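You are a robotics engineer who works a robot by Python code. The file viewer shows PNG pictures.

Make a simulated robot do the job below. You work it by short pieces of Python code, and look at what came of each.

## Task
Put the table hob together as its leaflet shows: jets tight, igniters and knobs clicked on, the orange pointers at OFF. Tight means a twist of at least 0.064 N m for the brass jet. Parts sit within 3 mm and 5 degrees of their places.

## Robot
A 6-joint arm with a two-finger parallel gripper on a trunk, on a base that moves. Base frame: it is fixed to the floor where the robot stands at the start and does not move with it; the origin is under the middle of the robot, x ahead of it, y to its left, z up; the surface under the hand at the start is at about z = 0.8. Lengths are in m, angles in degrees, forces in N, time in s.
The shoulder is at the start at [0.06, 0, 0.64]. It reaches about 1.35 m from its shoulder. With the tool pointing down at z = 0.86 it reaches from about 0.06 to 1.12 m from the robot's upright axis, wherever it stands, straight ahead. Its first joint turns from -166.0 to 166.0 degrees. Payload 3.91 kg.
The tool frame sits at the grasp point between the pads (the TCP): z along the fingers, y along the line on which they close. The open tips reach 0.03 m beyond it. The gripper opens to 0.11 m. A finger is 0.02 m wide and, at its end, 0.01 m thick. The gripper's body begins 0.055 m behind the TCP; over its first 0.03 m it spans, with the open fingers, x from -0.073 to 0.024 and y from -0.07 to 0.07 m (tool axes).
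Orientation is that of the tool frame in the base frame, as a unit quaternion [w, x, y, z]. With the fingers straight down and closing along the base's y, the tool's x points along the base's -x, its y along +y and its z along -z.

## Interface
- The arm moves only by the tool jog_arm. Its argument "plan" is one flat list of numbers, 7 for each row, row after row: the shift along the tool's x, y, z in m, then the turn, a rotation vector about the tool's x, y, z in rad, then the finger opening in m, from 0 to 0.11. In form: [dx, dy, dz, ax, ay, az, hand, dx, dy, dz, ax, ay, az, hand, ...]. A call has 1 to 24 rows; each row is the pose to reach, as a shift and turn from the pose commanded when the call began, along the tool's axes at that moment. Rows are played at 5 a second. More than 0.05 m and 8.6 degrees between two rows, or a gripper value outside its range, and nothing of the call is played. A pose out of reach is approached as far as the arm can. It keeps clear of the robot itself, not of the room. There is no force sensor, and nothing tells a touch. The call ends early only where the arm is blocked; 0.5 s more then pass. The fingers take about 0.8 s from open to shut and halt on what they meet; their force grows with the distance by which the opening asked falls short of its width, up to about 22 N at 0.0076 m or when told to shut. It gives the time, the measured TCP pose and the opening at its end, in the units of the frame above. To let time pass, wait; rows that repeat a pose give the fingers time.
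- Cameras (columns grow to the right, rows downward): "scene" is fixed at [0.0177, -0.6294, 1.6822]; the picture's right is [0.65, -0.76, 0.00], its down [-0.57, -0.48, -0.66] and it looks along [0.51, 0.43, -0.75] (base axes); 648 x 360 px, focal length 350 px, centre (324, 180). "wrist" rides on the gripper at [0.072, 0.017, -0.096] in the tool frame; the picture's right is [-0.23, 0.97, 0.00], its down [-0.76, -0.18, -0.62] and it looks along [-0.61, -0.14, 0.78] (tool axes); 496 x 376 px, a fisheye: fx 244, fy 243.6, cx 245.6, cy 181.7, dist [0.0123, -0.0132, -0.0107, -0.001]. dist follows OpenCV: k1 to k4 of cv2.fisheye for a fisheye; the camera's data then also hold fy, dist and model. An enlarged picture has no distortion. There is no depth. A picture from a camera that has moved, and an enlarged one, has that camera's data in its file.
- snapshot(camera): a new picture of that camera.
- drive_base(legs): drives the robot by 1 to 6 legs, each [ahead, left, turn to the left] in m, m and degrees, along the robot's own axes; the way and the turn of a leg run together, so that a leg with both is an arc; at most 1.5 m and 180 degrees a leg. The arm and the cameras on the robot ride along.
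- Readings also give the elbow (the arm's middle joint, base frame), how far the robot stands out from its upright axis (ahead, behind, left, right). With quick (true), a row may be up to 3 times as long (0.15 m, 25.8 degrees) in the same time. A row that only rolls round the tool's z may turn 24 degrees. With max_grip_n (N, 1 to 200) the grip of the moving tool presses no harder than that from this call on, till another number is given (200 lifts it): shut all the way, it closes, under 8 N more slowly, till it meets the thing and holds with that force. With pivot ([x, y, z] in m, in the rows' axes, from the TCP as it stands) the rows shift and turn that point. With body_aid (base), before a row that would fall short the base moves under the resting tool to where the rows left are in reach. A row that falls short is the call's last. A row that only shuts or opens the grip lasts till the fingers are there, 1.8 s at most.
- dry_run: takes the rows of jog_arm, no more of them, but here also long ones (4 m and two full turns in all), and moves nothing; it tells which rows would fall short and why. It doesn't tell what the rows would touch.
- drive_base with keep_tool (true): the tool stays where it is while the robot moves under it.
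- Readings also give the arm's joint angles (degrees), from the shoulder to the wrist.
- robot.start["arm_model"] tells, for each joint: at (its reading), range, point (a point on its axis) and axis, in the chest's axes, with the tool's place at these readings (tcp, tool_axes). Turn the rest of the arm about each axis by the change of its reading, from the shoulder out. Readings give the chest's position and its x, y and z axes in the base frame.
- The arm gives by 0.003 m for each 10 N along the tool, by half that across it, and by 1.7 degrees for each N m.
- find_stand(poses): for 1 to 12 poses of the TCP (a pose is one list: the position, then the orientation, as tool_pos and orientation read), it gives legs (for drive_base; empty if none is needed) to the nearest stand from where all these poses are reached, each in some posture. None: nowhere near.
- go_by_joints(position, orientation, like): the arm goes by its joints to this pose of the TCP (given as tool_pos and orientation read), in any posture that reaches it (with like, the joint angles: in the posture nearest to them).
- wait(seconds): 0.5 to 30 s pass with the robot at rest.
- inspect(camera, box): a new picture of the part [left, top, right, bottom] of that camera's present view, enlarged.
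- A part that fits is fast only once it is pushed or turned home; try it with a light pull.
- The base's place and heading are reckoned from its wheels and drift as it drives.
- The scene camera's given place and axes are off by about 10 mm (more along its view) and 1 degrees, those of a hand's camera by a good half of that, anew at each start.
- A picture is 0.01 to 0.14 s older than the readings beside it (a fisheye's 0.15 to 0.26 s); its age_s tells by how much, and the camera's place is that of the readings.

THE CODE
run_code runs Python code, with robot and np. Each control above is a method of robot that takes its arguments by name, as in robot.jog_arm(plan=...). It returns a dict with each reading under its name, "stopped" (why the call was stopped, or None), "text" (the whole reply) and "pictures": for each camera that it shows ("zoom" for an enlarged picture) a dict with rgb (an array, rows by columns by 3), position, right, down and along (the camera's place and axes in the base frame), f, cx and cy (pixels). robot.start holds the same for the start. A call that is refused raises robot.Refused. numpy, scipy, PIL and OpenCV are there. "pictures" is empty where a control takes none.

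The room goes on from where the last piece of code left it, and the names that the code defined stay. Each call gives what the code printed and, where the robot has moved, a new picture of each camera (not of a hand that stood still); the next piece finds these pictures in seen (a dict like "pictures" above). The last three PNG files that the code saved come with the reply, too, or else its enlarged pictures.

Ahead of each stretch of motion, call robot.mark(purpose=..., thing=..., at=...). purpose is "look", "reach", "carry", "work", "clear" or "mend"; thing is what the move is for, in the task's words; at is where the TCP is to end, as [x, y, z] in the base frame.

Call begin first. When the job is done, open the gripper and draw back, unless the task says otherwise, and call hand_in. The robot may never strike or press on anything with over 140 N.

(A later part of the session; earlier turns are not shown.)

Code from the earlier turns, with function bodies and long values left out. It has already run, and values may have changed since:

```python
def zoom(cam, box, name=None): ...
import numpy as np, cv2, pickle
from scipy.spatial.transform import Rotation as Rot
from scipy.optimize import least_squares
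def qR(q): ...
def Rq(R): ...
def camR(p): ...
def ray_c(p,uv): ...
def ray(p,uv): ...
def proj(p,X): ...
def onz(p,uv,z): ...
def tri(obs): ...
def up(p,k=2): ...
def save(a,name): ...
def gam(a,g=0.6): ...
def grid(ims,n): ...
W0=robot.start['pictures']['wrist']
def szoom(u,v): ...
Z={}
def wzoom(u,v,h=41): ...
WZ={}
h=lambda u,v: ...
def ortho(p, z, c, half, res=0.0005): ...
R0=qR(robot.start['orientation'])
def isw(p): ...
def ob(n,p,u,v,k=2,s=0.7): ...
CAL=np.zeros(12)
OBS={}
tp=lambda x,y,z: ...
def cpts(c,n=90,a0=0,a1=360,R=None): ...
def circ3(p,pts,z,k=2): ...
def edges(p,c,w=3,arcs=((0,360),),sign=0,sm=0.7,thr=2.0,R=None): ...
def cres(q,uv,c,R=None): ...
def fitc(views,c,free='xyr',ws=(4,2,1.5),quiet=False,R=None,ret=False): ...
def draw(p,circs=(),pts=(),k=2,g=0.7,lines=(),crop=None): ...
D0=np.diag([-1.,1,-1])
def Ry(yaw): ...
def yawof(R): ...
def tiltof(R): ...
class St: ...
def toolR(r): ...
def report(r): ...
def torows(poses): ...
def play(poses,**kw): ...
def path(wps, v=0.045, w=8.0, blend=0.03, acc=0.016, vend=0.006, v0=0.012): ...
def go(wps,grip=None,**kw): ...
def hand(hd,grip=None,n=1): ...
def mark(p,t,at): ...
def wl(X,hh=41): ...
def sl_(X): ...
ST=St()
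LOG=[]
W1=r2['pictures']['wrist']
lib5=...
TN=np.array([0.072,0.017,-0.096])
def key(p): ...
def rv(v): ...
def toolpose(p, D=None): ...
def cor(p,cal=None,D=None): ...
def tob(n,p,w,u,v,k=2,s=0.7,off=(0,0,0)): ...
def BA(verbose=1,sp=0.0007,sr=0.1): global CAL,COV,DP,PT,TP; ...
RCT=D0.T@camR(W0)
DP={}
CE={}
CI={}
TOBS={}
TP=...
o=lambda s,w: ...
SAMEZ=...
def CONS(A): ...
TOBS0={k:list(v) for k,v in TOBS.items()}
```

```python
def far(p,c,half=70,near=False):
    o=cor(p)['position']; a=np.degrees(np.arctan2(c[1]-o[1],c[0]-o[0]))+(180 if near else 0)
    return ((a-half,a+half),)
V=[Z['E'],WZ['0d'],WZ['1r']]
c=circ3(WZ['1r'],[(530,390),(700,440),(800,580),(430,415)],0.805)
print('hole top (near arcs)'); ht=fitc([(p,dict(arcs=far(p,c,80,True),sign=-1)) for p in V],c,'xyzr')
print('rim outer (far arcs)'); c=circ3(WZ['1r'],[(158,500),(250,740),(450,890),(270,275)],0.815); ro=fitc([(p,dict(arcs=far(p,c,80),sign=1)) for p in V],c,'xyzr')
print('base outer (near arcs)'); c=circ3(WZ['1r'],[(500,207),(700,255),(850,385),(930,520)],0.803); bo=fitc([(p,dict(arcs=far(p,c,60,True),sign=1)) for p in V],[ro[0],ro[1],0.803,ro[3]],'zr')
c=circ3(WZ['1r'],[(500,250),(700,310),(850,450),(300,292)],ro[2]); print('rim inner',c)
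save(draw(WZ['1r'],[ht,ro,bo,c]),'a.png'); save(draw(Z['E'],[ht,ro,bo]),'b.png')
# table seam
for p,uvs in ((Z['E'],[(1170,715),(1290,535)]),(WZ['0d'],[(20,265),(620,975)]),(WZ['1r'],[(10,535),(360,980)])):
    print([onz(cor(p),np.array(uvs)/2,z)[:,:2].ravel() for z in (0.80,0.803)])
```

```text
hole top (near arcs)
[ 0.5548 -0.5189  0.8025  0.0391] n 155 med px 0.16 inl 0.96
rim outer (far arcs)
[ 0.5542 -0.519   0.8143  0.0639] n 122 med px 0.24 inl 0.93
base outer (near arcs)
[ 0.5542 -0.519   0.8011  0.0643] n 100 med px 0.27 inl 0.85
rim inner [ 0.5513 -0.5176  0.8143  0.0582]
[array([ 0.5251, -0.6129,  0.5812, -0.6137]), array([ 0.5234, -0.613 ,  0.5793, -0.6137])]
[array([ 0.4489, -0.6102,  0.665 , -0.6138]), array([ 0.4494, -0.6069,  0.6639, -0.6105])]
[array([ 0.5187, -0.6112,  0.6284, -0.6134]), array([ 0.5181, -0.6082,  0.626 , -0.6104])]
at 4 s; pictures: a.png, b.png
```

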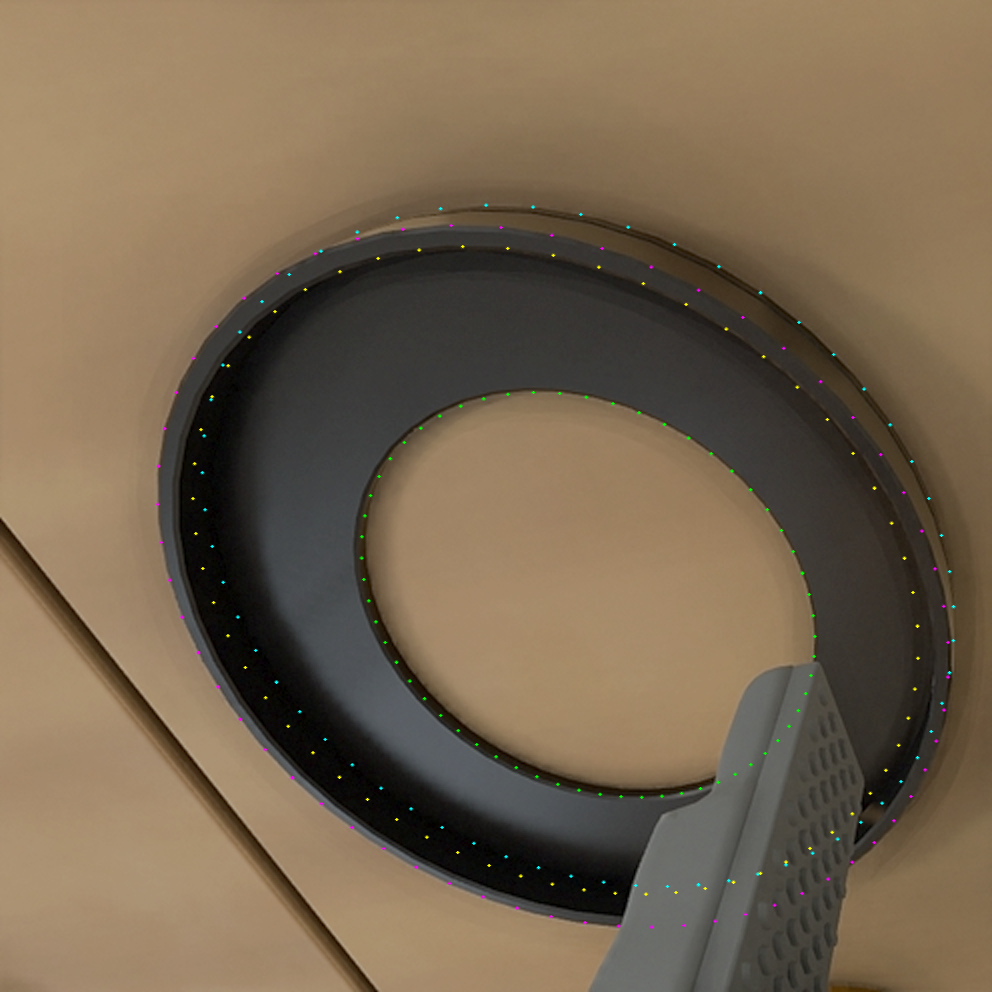

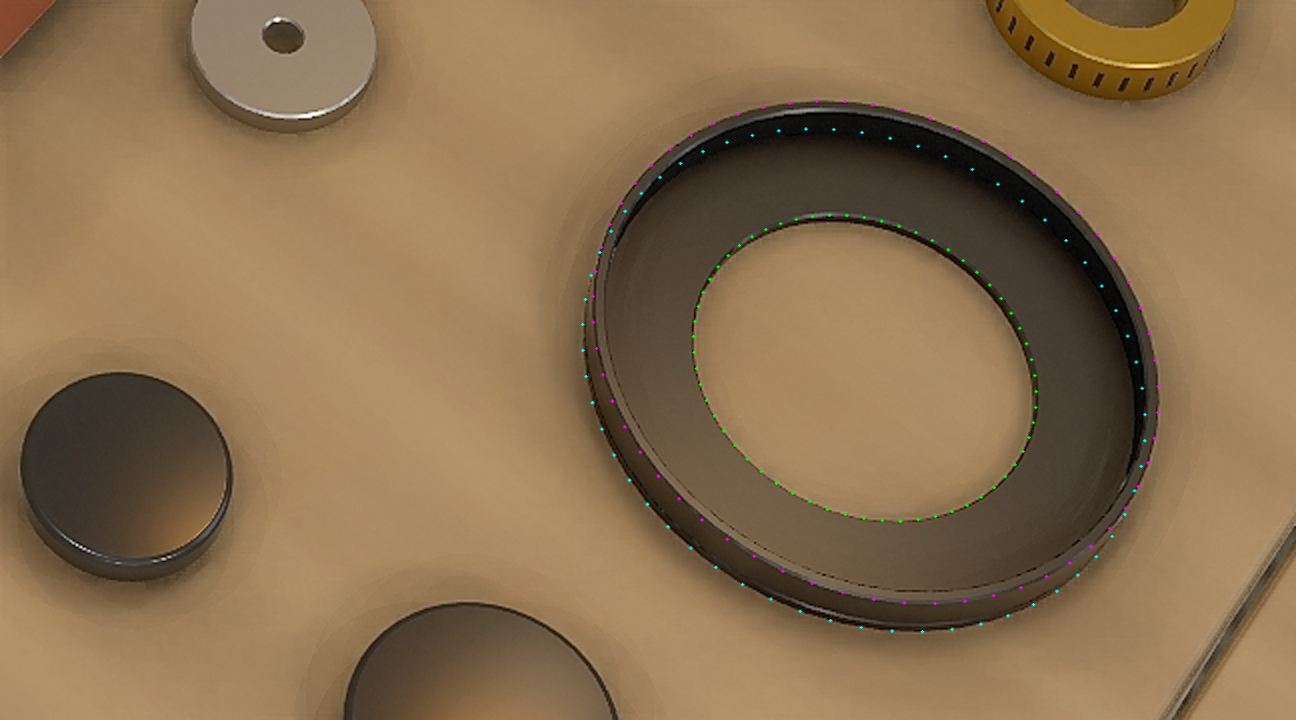

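```python
lib6=r'''
def report(r):
    ST.r=r; ST.w=r['width']
    ST.W=robot.snapshot(camera='wrist')['pictures']['wrist']
    ST.p,ST.R=toolpose(ST.W)
    e=np.degrees(Rot.from_matrix(ST.R@ST.cR.T).as_rotvec())
    print('t %.1f'%r['time'],'cam-pos',ST.p,'-cmd',np.round((ST.p-ST.cp)*1000,1),'read-cmd',np.round((np.array(r['tool_pos'])-ST.cp)*1000,1),'yaw %.2f'%yawof(ST.R),'rot err',np.round(e,2),'w',r['width'],'j7',r['joint angles'][6],'stopped',r['stopped'])
    LOG.append((r['time'],ST.cp.copy(),ST.cR.copy(),ST.p.copy(),ST.R.copy(),r['width'],r['joint angles'],r['tool_pos'],r['orientation']))
    if r['stopped']: print(r['text'])
'''
open('lib6.py','w').write(lib6); exec(lib6)
for W in (W0,W1):
    T,R=toolpose(W,{}); print(T,np.degrees(Rot.from_matrix(R@D0.T).as_rotvec()))
ST.cR=D0@R0.T@D0
ST.cp=toolpose(W1)[0]
g=np.array([0.5544,-0.4567,0.8348])
go([(g+[0,0,0.02],0),(g,0,None,0.012)],blend=0.015)
mark('work','small drip ring',g)
hand(0.0)
save(grid([draw(wl(g+[0,0,-0.025]),k=1.3),draw(wl([0.5544,-0.519,0.805],100),[ht,ro],k=1.3)],2),'a.png')
```

```text
[ 0.5825 -0.204   1.1008] [0. 0. 0.]
[ 0.5543 -0.4526  0.8865] [ 0.1063 -0.159   0.0122]
t 5.0 cam-pos [ 0.5544 -0.4563  0.833 ] -cmd [-0.   0.4 -1.8] read-cmd [-1.3  0.5  0.1] yaw -0.01 rot err [ 0.1  -0.18 -0.01] w 0.0245 j7 -42.9 stopped None
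t 5.7 cam-pos [ 0.5526 -0.4569  0.834 ] -cmd [-1.8 -0.2 -0.8] read-cmd [-1.6  1.  -0.9] yaw -0.09 rot err [ 0.12 -0.1  -0.09] w 0.0001 j7 -42.9 stopped None
at 6 s; pictures: scene, wrist, a.png
```

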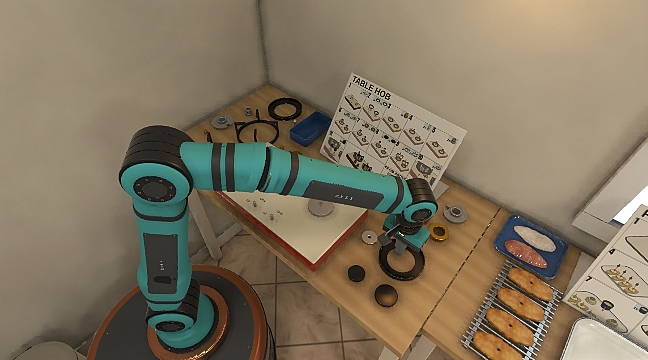

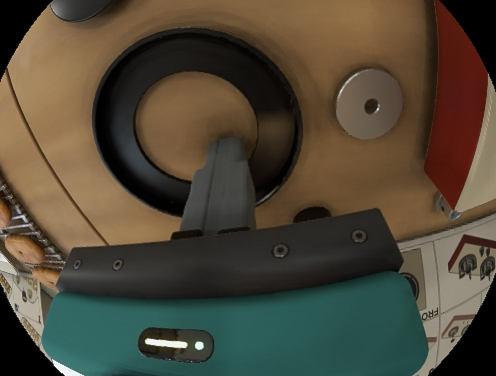

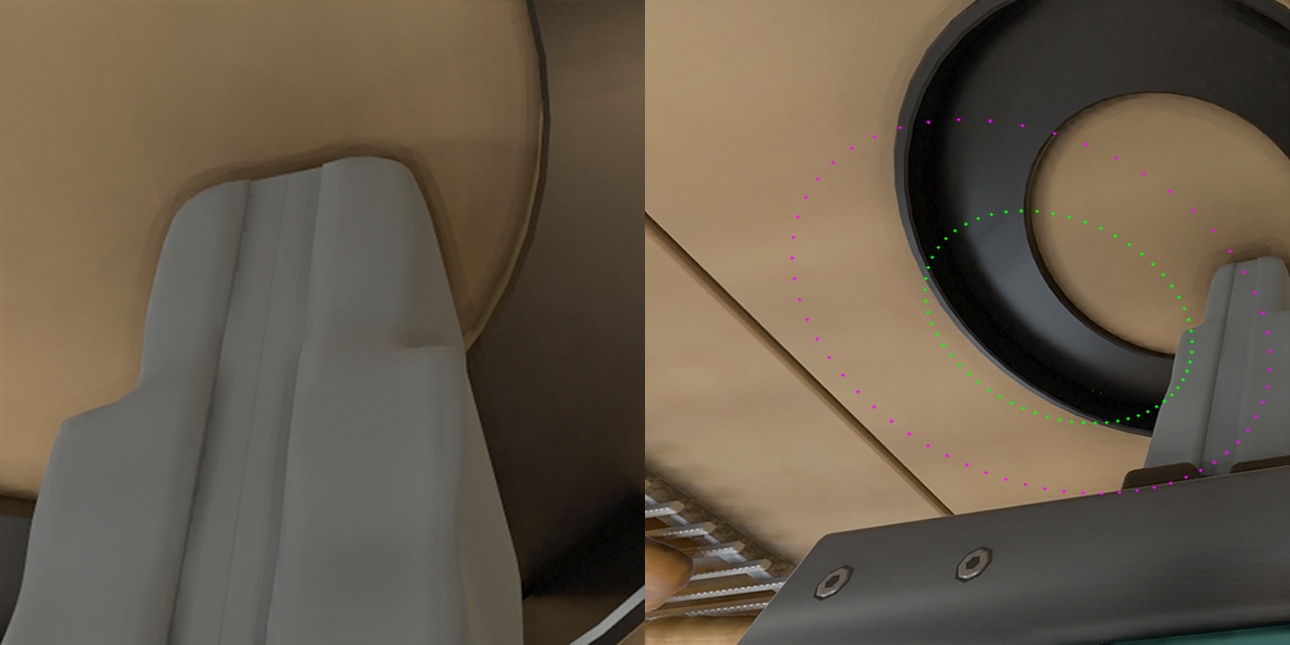

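```python
W2=ST.W
WZ['2d']=wl(PT['discR']); WZ['2r']=wzoom(197,122,108); Z['E2']=szoom(395,255)
c=circ3(WZ['2r'],[(1,1),(2,5),(7,3)],0.8)
save(draw(WZ['2r']),'a.png'); save(draw(Z['E2'],pts=[PT['discR'],ST.p+ST.R@np.array([0.01,0,0.03])]),'b.png'); save(draw(WZ['2d'],pts=[PT['discR']]),'c.png')
print(ST.r['text'])
```

```text
time: 5.7
tool_pos: [0.5528, -0.4557, 0.8339]
orientation: [0.0, 0.001, 1.0, 0.001]
width: 0.0001
joint angles: [42.9, 9.9, 0.0, 103.3, 0.2, 66.6, -42.9]
elbow: [0.1694, -0.098, 1.2126]
joints allow a turn about the tool's z of: [210.0, -130.0]
robot x, y, heading: [-0.001, 0.0023, 0.1]
stands out: [0.673, 0.305, 0.305, 0.526]
chest position: [0.0618, -0.0015, 0.6392]
chest axes: [[1.0, 0.0, -0.003], [0.0, 1.0, 0.002], [0.003, -0.002, 1.0]]
at 6 s; pictures: a.png, b.png, c.png
```

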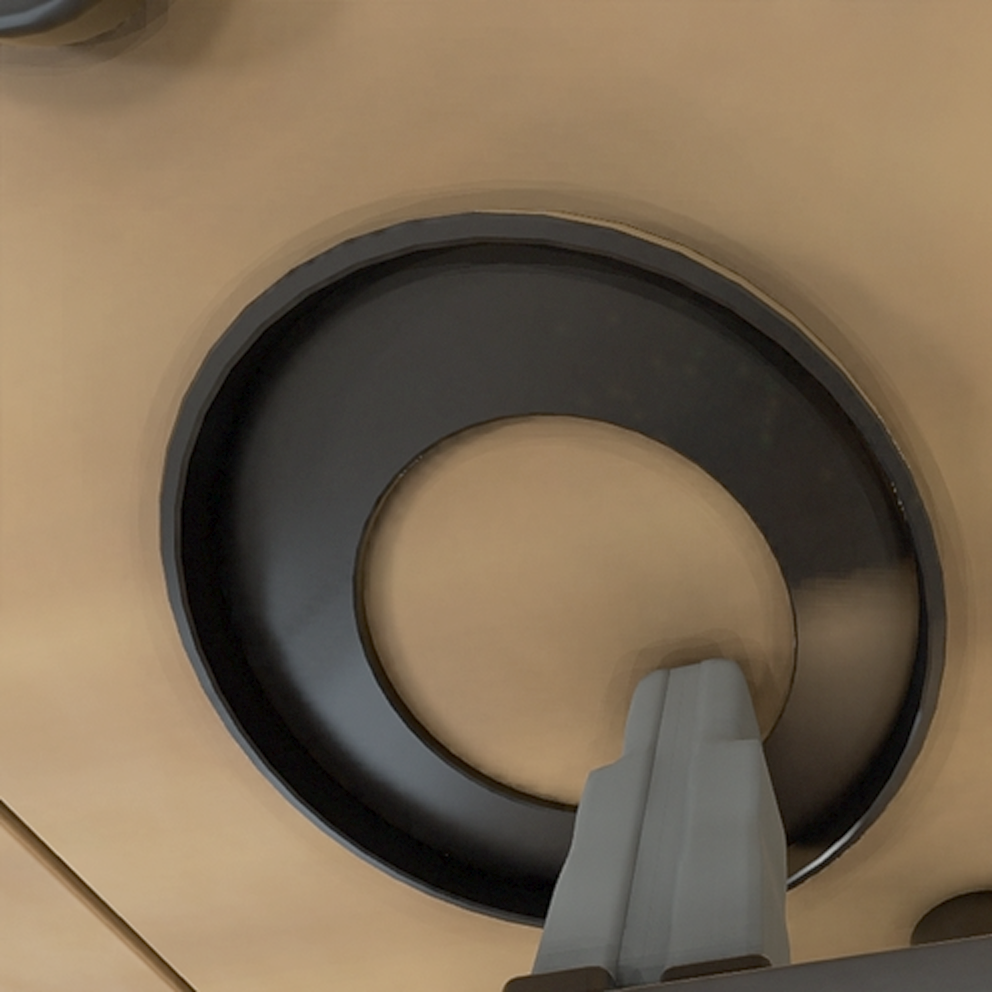

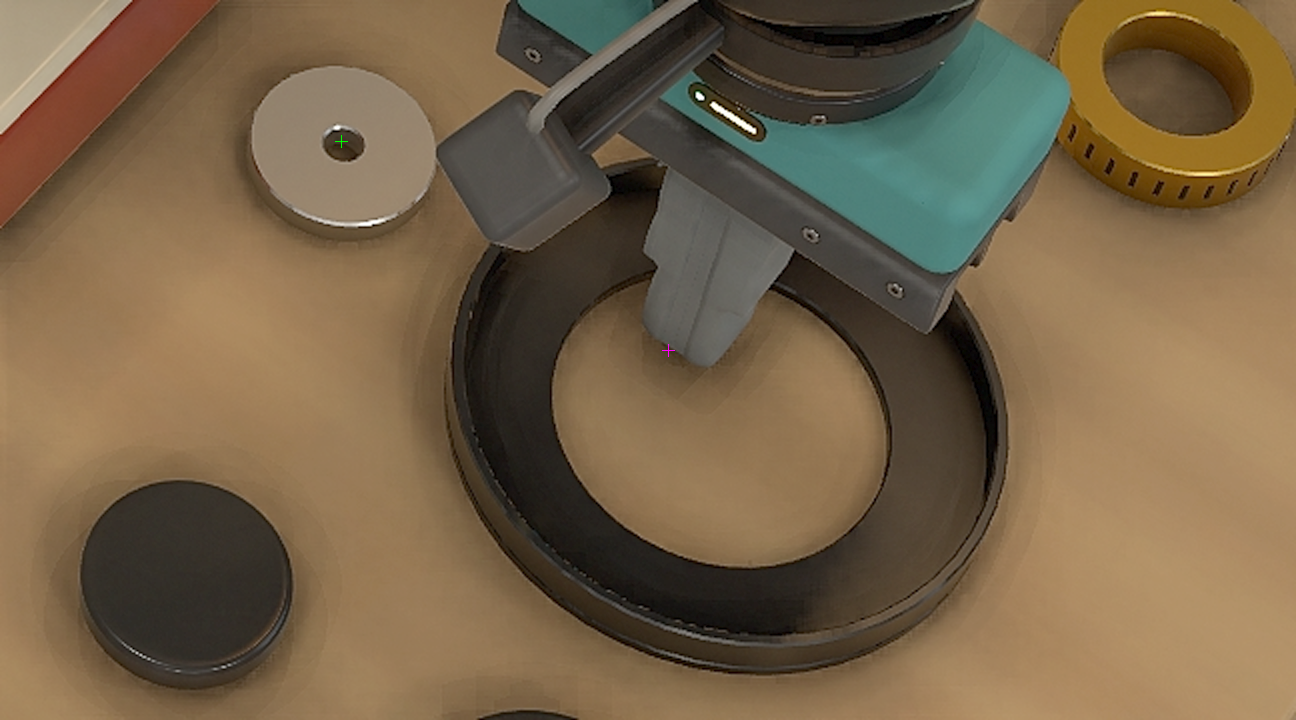

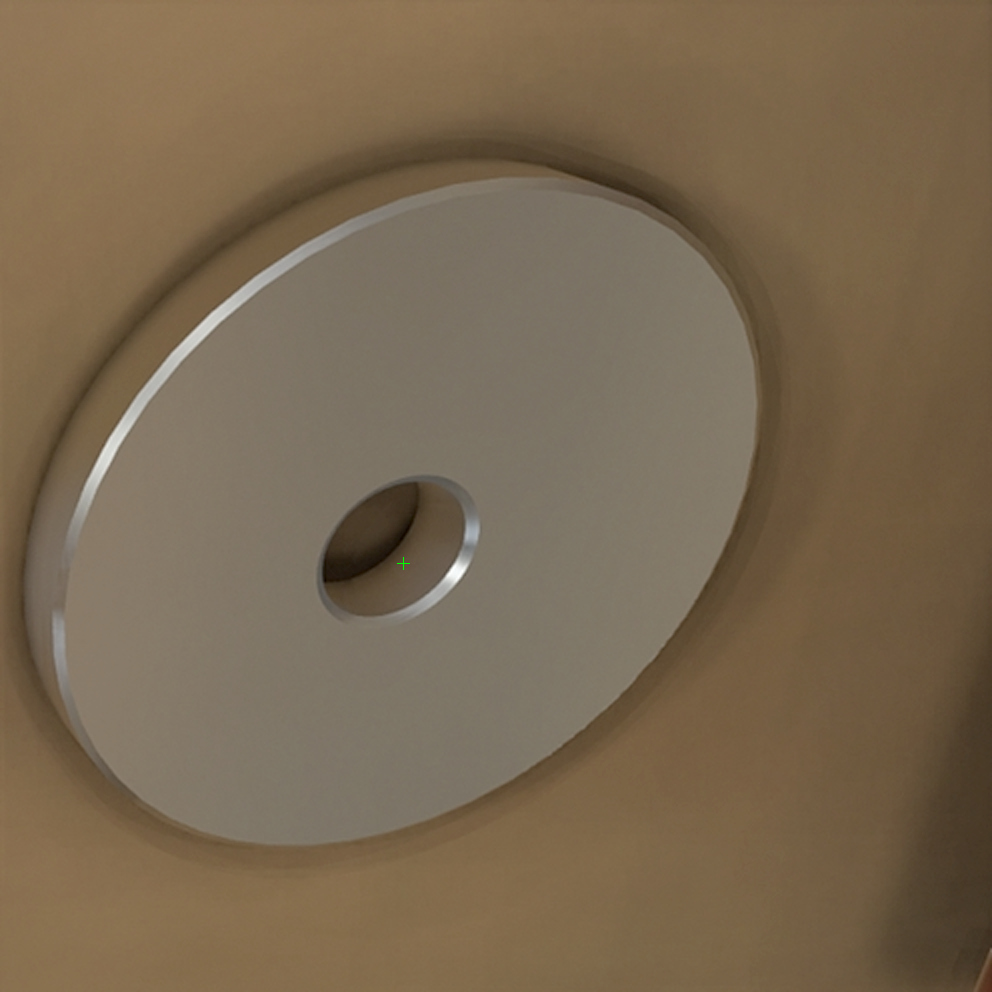

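```python
ob('discR',WZ['2d'],398,550,2,1.0); ob('discR',Z['E2'],343,143)
tob('s+2',Z['E2'],W2,533,55); tob('s-1',Z['E2'],W2,811,235); tob('s-2',Z['E2'],W2,896,289)
def addc(n,c,views,s=0.5,w=1.5):
    CI[n]=np.array(c,float); CE.setdefault(n,[])
    for v in views:
        p,kw=v if isinstance(v,tuple) else (v,{})
        e=edges(p,c,w,**kw)
        if len(e)<5: continue
        rs=cres(cor(p),e,c); m=np.abs(rs-np.median(rs))<3*1.48*np.median(np.abs(rs-np.median(rs)))+1e-5
        e=e[m]; CE[n].append((p,e[::max(1,len(e)//24)],s))
V=[Z['E'],WZ['0d'],WZ['1r']]
addc('t1hole',ht,[(p,dict(arcs=far(p,ht,80,True),sign=-1)) for p in V]); addc('t1rim',ro,[(p,dict(arcs=far(p,ro,80),sign=1)) for p in V])
V=[Z['E2'],WZ['2r']]
c=circ3(WZ['2r'],[(545,414),(700,470),(795,620),(420,452)],0.8025); print(c)
h2=fitc([(p,dict(arcs=far(p,c,80,True),sign=-1)) for p in V],c,'xyzr',ws=(6,3,1.5))
c=circ3(WZ['2r'],[(161,520),(240,740),(450,900),(250,310),(900,750)],0.8143); print(c)
r2=fitc([(WZ['2r'],dict(arcs=((-150,-20),),sign=1)),(Z['E2'],dict(arcs=((-70,-40),),sign=1))],c,'xyr',ws=(6,3,1.5))
addc('t2hole',h2,[(p,dict(arcs=far(p,h2,80,True),sign=-1)) for p in V]); addc('t2rim',r2,[(WZ['2r'],dict(arcs=((-150,-20),),sign=1))])
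CONS0=CONS
def CONS(A):
    r=CONS0(A)
    for a,b,ix in SAME:
        if a in A and b in A: r+=[(A[a][i]-A[b][i])/1e-4 for i in ix]
    return r
SAME=[('t1hole','t2hole',(2,3)),('t1rim','t2rim',(2,3)),('t1hole','t1rim',(0,1)),('t2hole','t2rim',(0,1))]
BA(1)
print(toolpose(W2))
```

```text
[ 0.5371 -0.4761  0.8025  0.0405]
[ 0.5358 -0.4748  0.8045  0.0391] n 106 med px 0.36 inl 0.79
[ 0.535  -0.4763  0.8143  0.0621]
[ 0.5359 -0.4748  0.8143  0.0641] n 52 med px 0.13 inl 0.83
cost 26.7 n 458
scene rot [ 0.3565  0.2983 -0.1517] t [-5.2056 -3.9507  3.6058]
wrist rot [ 0.405   0.0004 -0.2488] +- [0.1796 0.1009 0.1004] t [ 2.4013 11.0843 -4.7479] +- [0.565  0.2002 0.7523]
pose 0 [ 0.05 -0.02  0.  ] [-0.65  0.08 -0.06]
pose 1 [-0.14  0.02 -0.11] [-0.04 -0.05 -0.08]
pose 2 [0.19 0.02 0.04] [ 0.71 -0.06  0.13]
studR [ 0.5005 -0.2096  0.8761] [0.8 0.6 1. ]
pinR [ 0.5311 -0.2101  0.8754] [0.8 0.6 1. ]
studL [0.503  0.0108 0.8761] [1.2 1.1 1. ]
pinL [0.5398 0.0105 0.8754] [1.2 1.1 1. ]
jet1 [0.6464 0.1033 0.8143] [1.7 1.9 2.1]
ign1 [ 0.6433 -0.0321  0.8312] [1.4 1.2 1.7]
discR [ 0.5377 -0.3658  0.8079] [0.7 0.5 0.9]
knobA [ 0.6258 -0.406   0.8276] [0.7 0.5 0.9]
knobB [ 0.6453 -0.1709  0.8276] [1.  0.7 0.9]
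tubeR [ 0.6398 -0.2684  0.8253] [0.8 0.6 0.9]
ign2 [0.7727 0.153  0.8312] [2.2 2.1 1.8]
tubeL [0.7086 0.35   0.8253] [2.  2.2 1. ]
lfR [ 0.6832 -0.4377  0.8052] [0.8 0.7 1.1]
lfL [ 0.7177 -0.0183  0.8052] [1.4 1.2 1.1]
s+1 [ 0.0231  0.0253 -0.0644] [0.5 0.1 0.7]
s+2 [ 0.0231  0.046  -0.0644] [0.5 0.2 0.7]
s-1 [ 0.0232 -0.0253 -0.0643] [0.5 0.1 0.7]
s-2 [ 0.0232 -0.046  -0.0644] [0.5 0.2 0.7]
f+n [0.0096 0.0011 0.03  ] [0.2 0.2 0.4]
f+f [-0.0096  0.001   0.03  ] [0.2 0.2 0.4]
f-n [ 0.0096 -0.001   0.03  ] [0.2 0.2 0.4]
f-f [-0.0096 -0.001   0.03  ] [0.2 0.2 0.4]
t1hole [ 0.5542 -0.5188  0.8032  0.0391] [0.7 0.6 0.9 0.1]
t1rim [ 0.5541 -0.5189  0.8142  0.0639] [0.7 0.6 0.9 0.3]
t2hole [ 0.5366 -0.4748  0.8032  0.0391] [0.7 0.5 0.9 0.1]
t2rim [ 0.5366 -0.4749  0.8142  0.0639] [0.7 0.5 0.9 0.3]
f+n s [-1.1  0.5] [-0.51  0.23]
f+n s [1.1 1.3] [0.53 0.6 ]
f+f w0 [ -1.1 -11.2] [-0.14 -1.47]
(array([ 0.5534, -0.457 ,  0.8341]), array([[-1.    ,  0.0008,  0.0014],
       [ 0.0008,  1.    ,  0.0054],
       [-0.0014,  0.0054, -1.    ]]))
at 6 s; pictures: none, as the robot has not moved
```

```python
g=np.array([0.5366+0.0005,-0.4126,0.8354])
mark('mend','small drip ring',g)
p0=ST.cp.copy()
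go([(p0+[0,0,0.028],0,0.0),(g+[0,0,0.028],0,0.0136),(g,0,None,0.01)],blend=0.012)
WZ['3a']=wl(g+[0,0,-0.025])
save(draw(WZ['3a'],[CI['t2rim'],CI['t2hole']]),'a.png')
```

```text
t 7.3 cam-pos [ 0.5364 -0.4122  0.8351] -cmd [-0.7  0.4 -0.3] read-cmd [1.3 1.7 0.4] yaw 0.03 rot err [0.2  0.02 0.03] w 0.014 j7 -40.9 stopped None
at 7 s; pictures: scene, wrist, a.png
```

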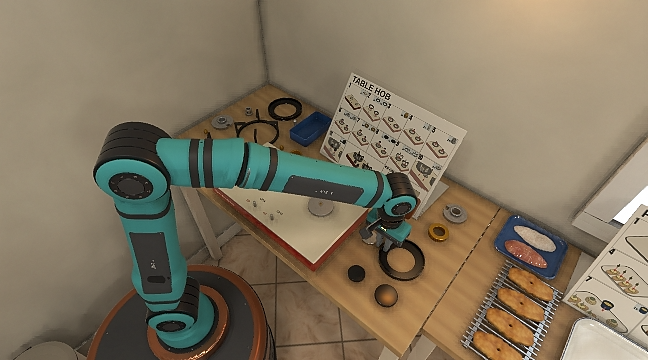

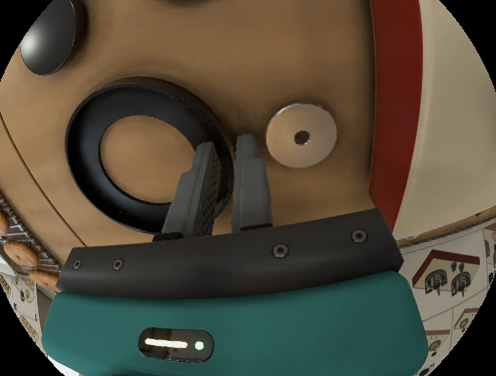

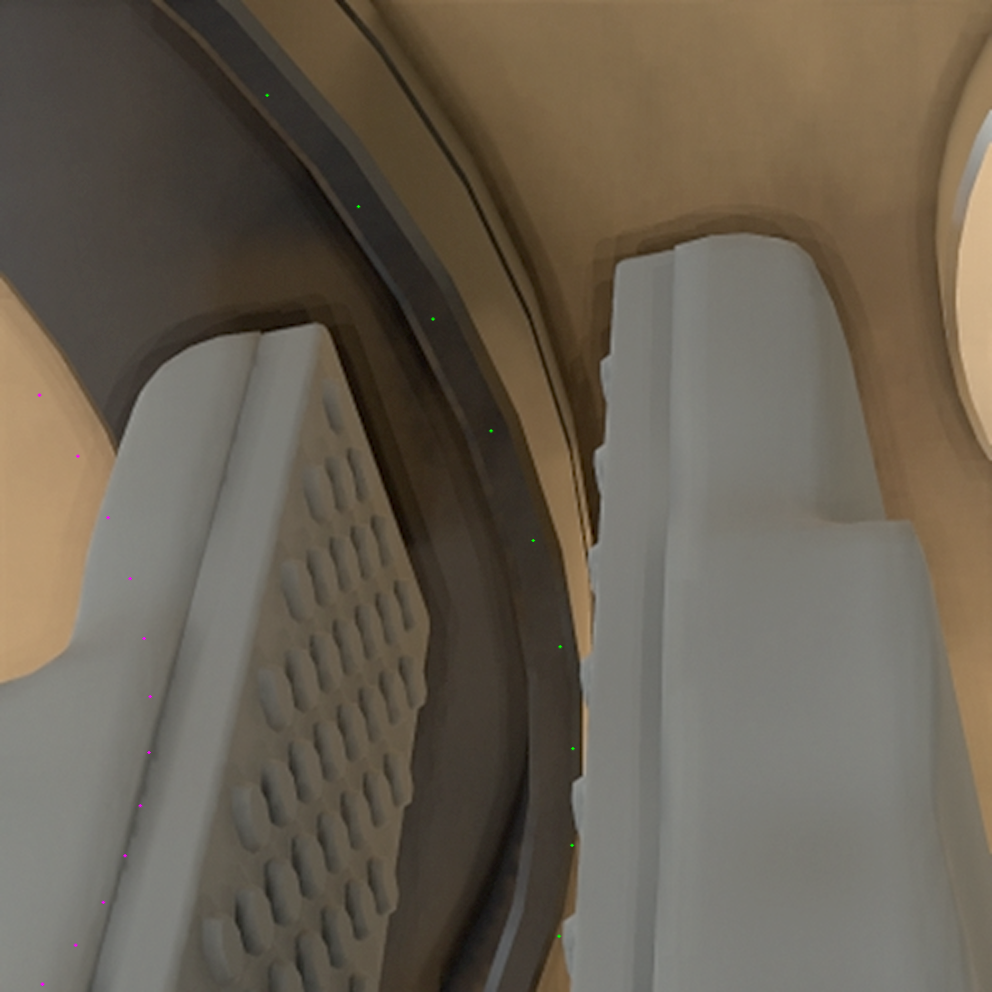

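```python
def steps(hs,grip=None): return play([(ST.cp.copy(),ST.cR.copy(),x) for x in hs],**({} if grip is None else dict(max_grip_n=grip)))
steps([0.0074,0.0043,0.0012])
WZ['4a']=wl(g+[0,0,-0.025]); WZ['4r']=wl(CI['t2hole'][:3],90)
save(grid([draw(WZ['4a'],[CI['t2rim'],CI['t2hole']],k=1.3),draw(WZ['4r'],[CI['t2rim'],CI['t2hole']],k=1.3)],2),'a.png')
```

```text
t 8.3 cam-pos [ 0.5355 -0.412   0.8362] -cmd [-1.6  0.6  0.8] read-cmd [-2.3  1.   0. ] yaw 0.01 rot err [0.27 0.07 0.01] w 0.0033 j7 -41.0 stopped None
at 8 s; pictures: scene, wrist, a.png
```

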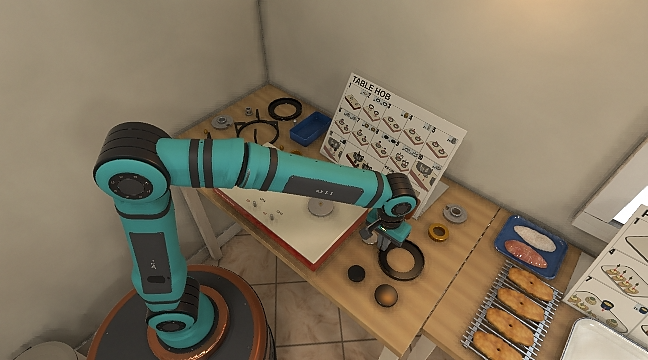

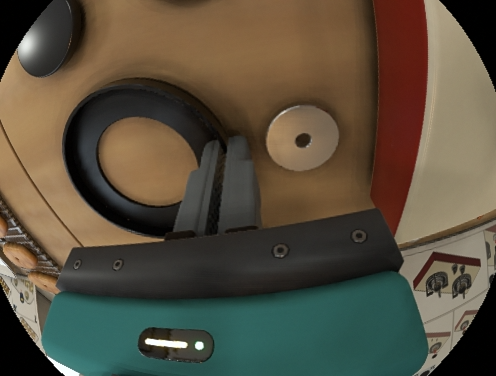

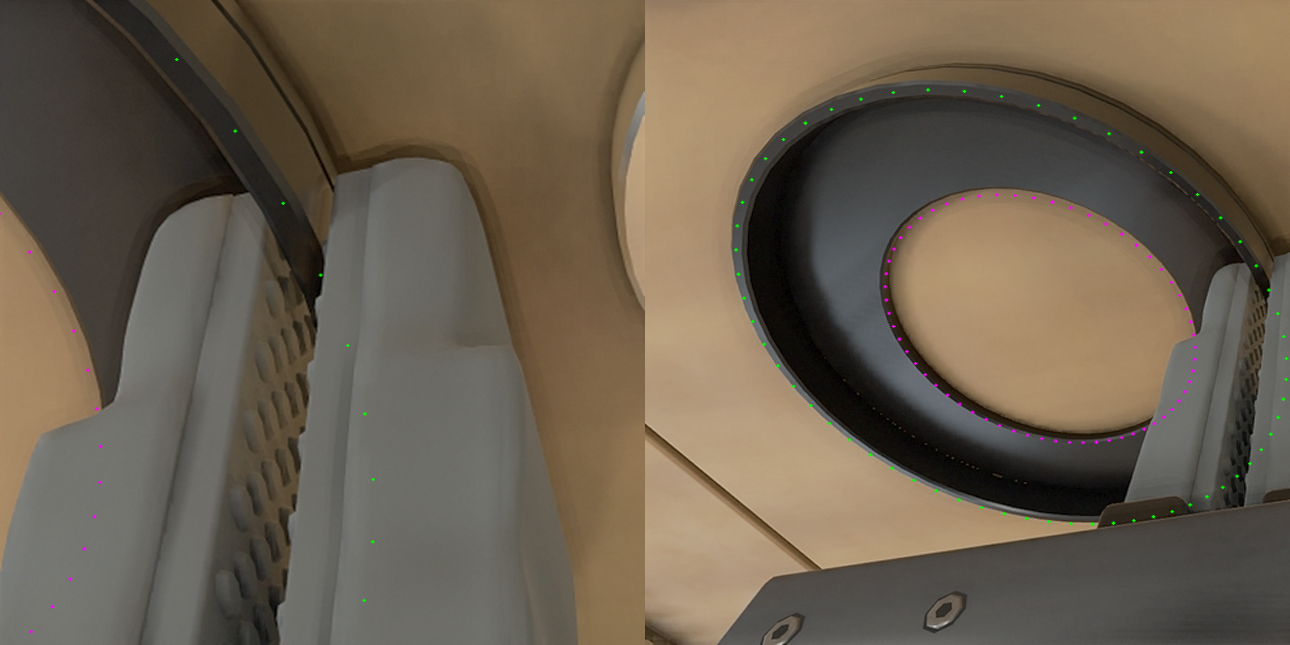

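```python
import time
p=wl(g+[0,0,-0.025]); print(p['position'],WZ['4a']['position'],p['age_s'])
f=lambda q:cv2.cvtColor(q['rgb'],cv2.COLOR_RGB2GRAY).astype(np.float32)
print(np.abs(f(p)-f(WZ['4a'])).mean(), cv2.phaseCorrelate(f(p),f(WZ['4a'])))
mark('carry','small drip ring',[0.5005,-0.2096+0.0623,0.894])
go([(ST.cp+[0,0,0.03],0)],v0=0.005,acc=0.008)
time.sleep(0.6)
WZ['5r']=wl(CI['t2hole'][:3]+[0,0,0.03],90); Z['E5']=szoom(392,250)
up3=np.array([0,0,0.03,0])
save(draw(WZ['5r'],[CI['t2rim']+up3,CI['t2hole']+up3]),'a.png'); save(draw(Z['E5'],[CI['t2rim']+up3,CI['t2hole']+up3]),'b.png')
print(WZ['5r']['position'],ST.W['position'])
```

```text
[ 0.4636 -0.3955  0.9324] [ 0.4636 -0.3955  0.9324] 0.211
0.77494556 ((-0.0022678543707002063, 0.004695809236324067), 0.9358875474853515)
t 9.3 cam-pos [ 0.5349 -0.4126  0.865 ] -cmd [-2.2  0.  -0.4] read-cmd [-1.6  0.1 -0.3] yaw 0.00 rot err [ 0.19 -0.09  0.  ] w 0.0033 j7 -41.1 stopped None
[ 0.4628 -0.3959  0.9609] [ 0.4628 -0.3959  0.9609]
at 9 s; pictures: scene, wrist, a.png, b.png
```

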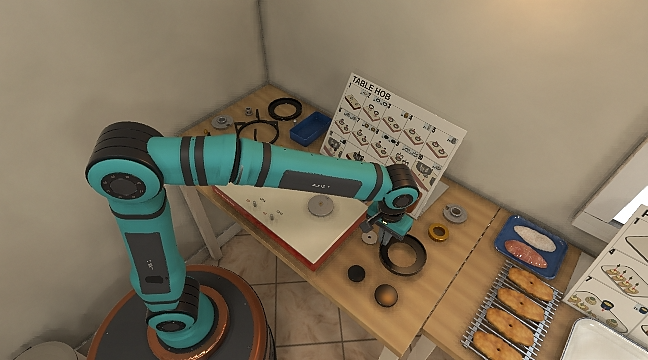

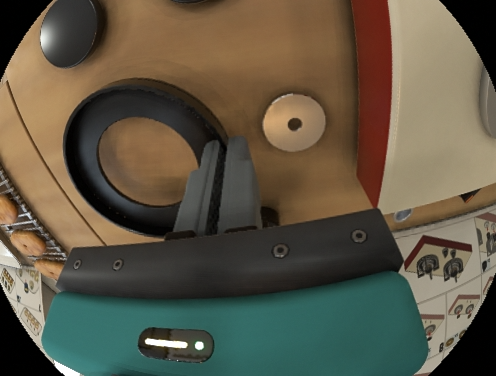

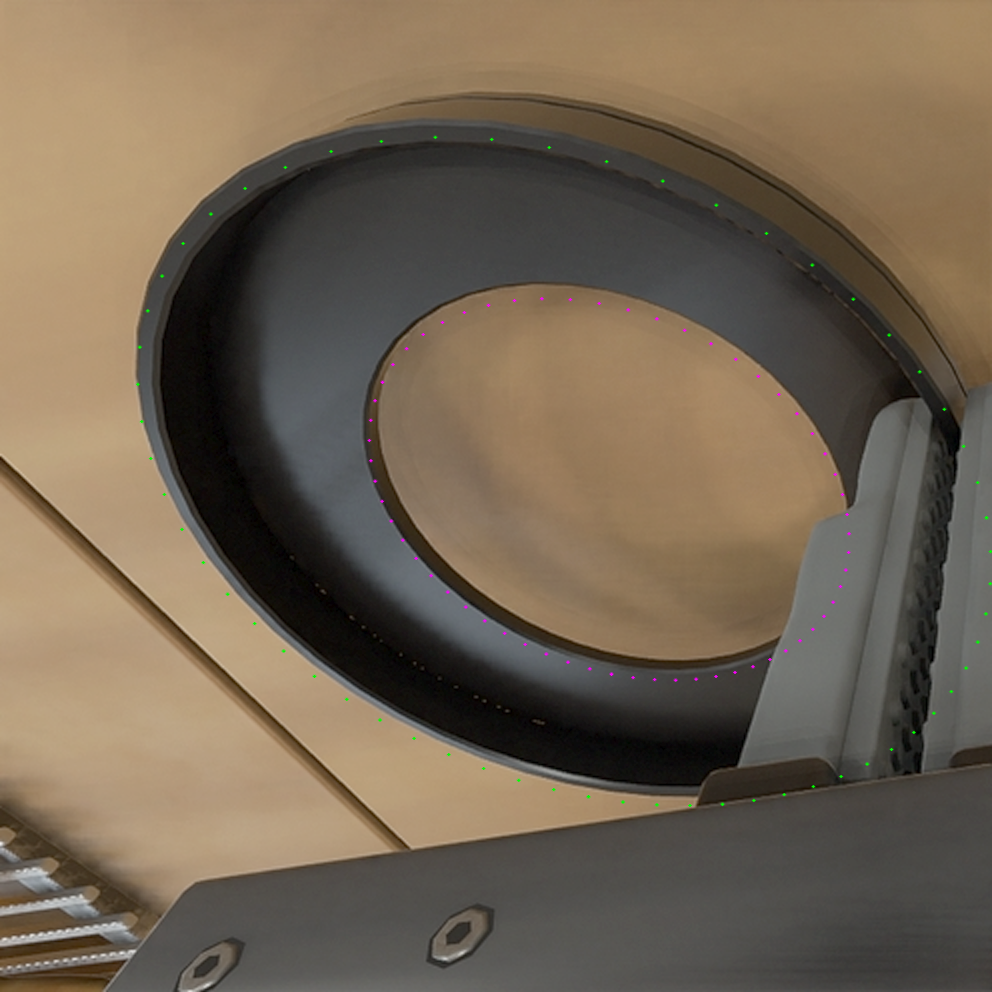

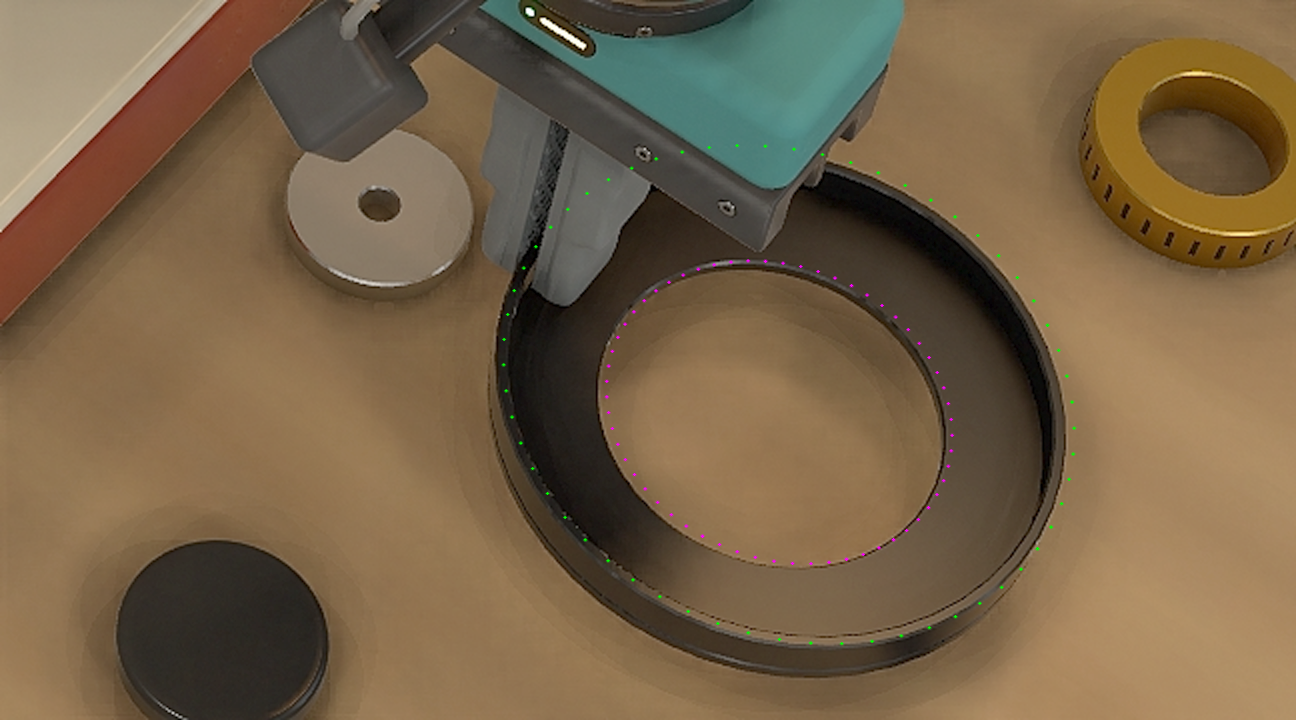

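```python
def intool(p,X):
    T,R=toolpose(p); return R.T@(np.array(X[:3])-T)
p=WZ['5r']; c=circ3(p,[(540,284),(700,328),(810,425),(420,318)],0.833)
c=fitc([(p,dict(arcs=far(p,c,80,True),sign=-1))],[c[0],c[1],0.833,0.0391],'xy',ws=(6,3,1.5)); print(intool(p,c))
c2=fitc([(p,dict(arcs=((-150,-20),),sign=1))],[c[0],c[1],0.844,0.0639],'xy',ws=(6,3,1.5)); print(intool(p,c2))
ringT=(intool(p,c)+intool(p,c2))/2
sR=fitc([Z['R'],WZ['0R']],[0.5005,-0.2096,0.867,0.038],'xyzr'); sL=fitc([Z['L'],WZ['0L']],[0.503,0.0108,0.867,0.044],'xyzr')
def path(wps,v=0.045,w=8.0,blend=0.03,acc=0.016,vend=0.004,v0=0.012,tail=False,_p=path if 'path0' not in globals() else path0):
    out=_p(wps,v,w,blend,acc,vend,v0)
    if tail and len(out)>1:
        a,b=out[-2],out[-1]; d=a[0]-b[0]; n=np.linalg.norm(d)
        out=out[:-1]+[(b[0]+d*min(0.15,0.0003/max(n,1e-9)),b[1],b[2]),b]
    return out
path0=path.__defaults__[-1]
tg=np.r_[sR[:2]-(D0@ringT)[:2],0.909]; print(tg)
p0=ST.cp.copy()
go([(p0+[0,0.01,0.07],0),(tg+[0,0,0.028],0),(tg,0)],v=0.035,acc=0.01,tail=True)
WZ['6r']=wl(sR[:3],100); Z['R6']=szoom(320,203)
save(draw(WZ['6r'],[sR]),'a.png'); save(draw(Z['R6'],[sR]),'b.png')
```

```text
[ 0.5347 -0.4742  0.833   0.0391] n 44 med px 0.08 inl 1.00
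[ 0.0003 -0.0618  0.0318]
[ 0.5344 -0.4733  0.844   0.0639] n 43 med px 0.08 inl 1.00
[ 0.0006 -0.0608  0.0208]
[ 0.5006 -0.2095  0.867   0.0379] n 216 med px 0.13 inl 0.95
[0.5034 0.0113 0.8667 0.044 ] n 205 med px 0.14 inl 0.99
[ 0.5011 -0.1482  0.909 ]
t 12.9 cam-pos [ 0.5015 -0.1488  0.9086] -cmd [ 0.4 -0.5 -0.4] read-cmd [-1.1  1.7  0.2] yaw 0.07 rot err [ 0.15 -0.04  0.07] w 0.0033 j7 -18.6 stopped None
at 13 s; pictures: scene, wrist, a.png, b.png
```

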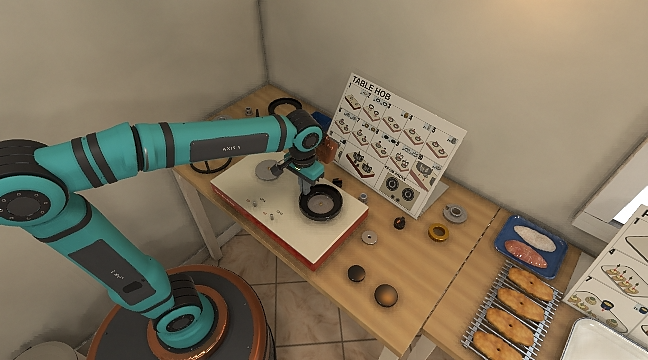

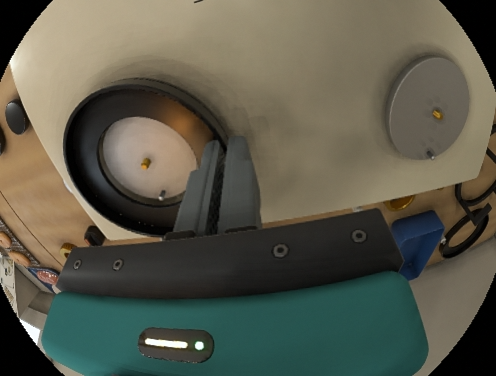

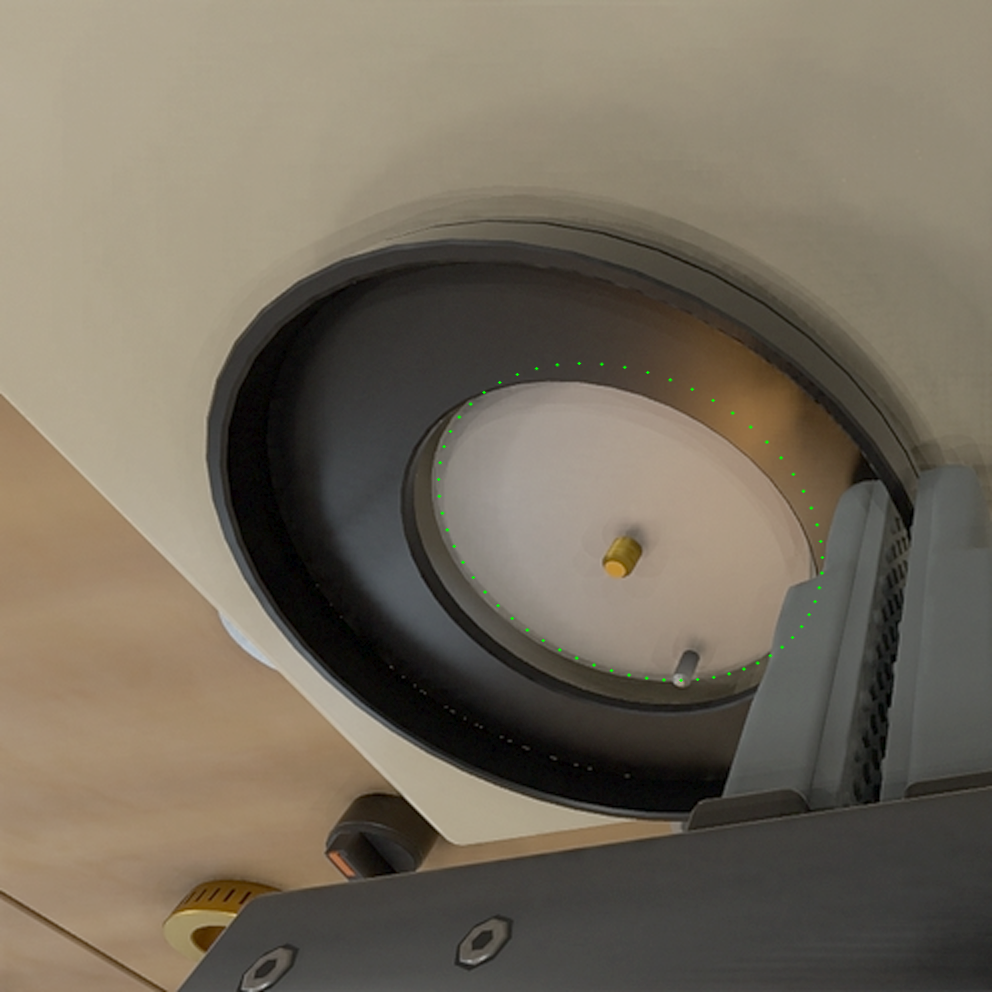

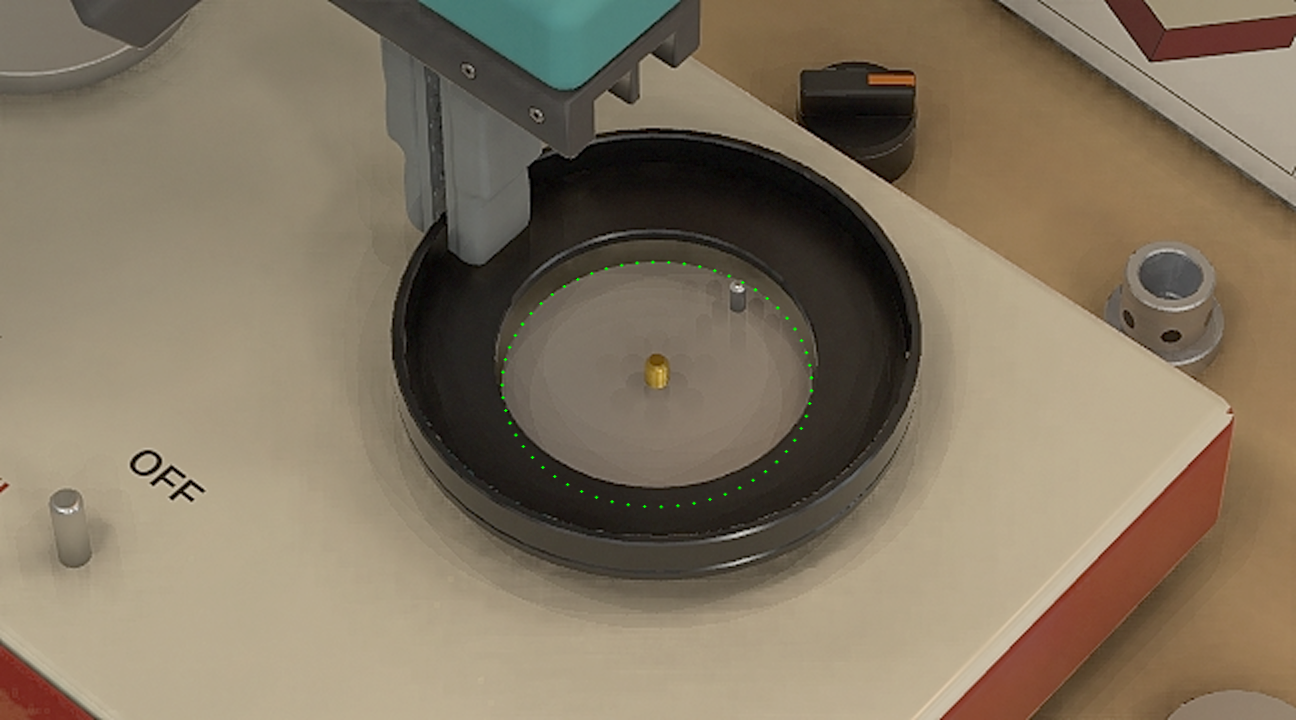

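```python
W6=ST.W
WZ['6R']=wl((PT['studR']+PT['pinR'])/2); WZ['6L']=wl((PT['studL']+PT['pinL'])/2); WZ['6L2']=wl(sL[:3],60)
P=[PT[k] for k in ('studR','pinR','studL','pinL')]
save(draw(WZ['6R'],[sR],P),'a.png'); save(draw(WZ['6L'],[sL],P),'b.png')
```

```text
at 13 s; pictures: a.png, b.png
```

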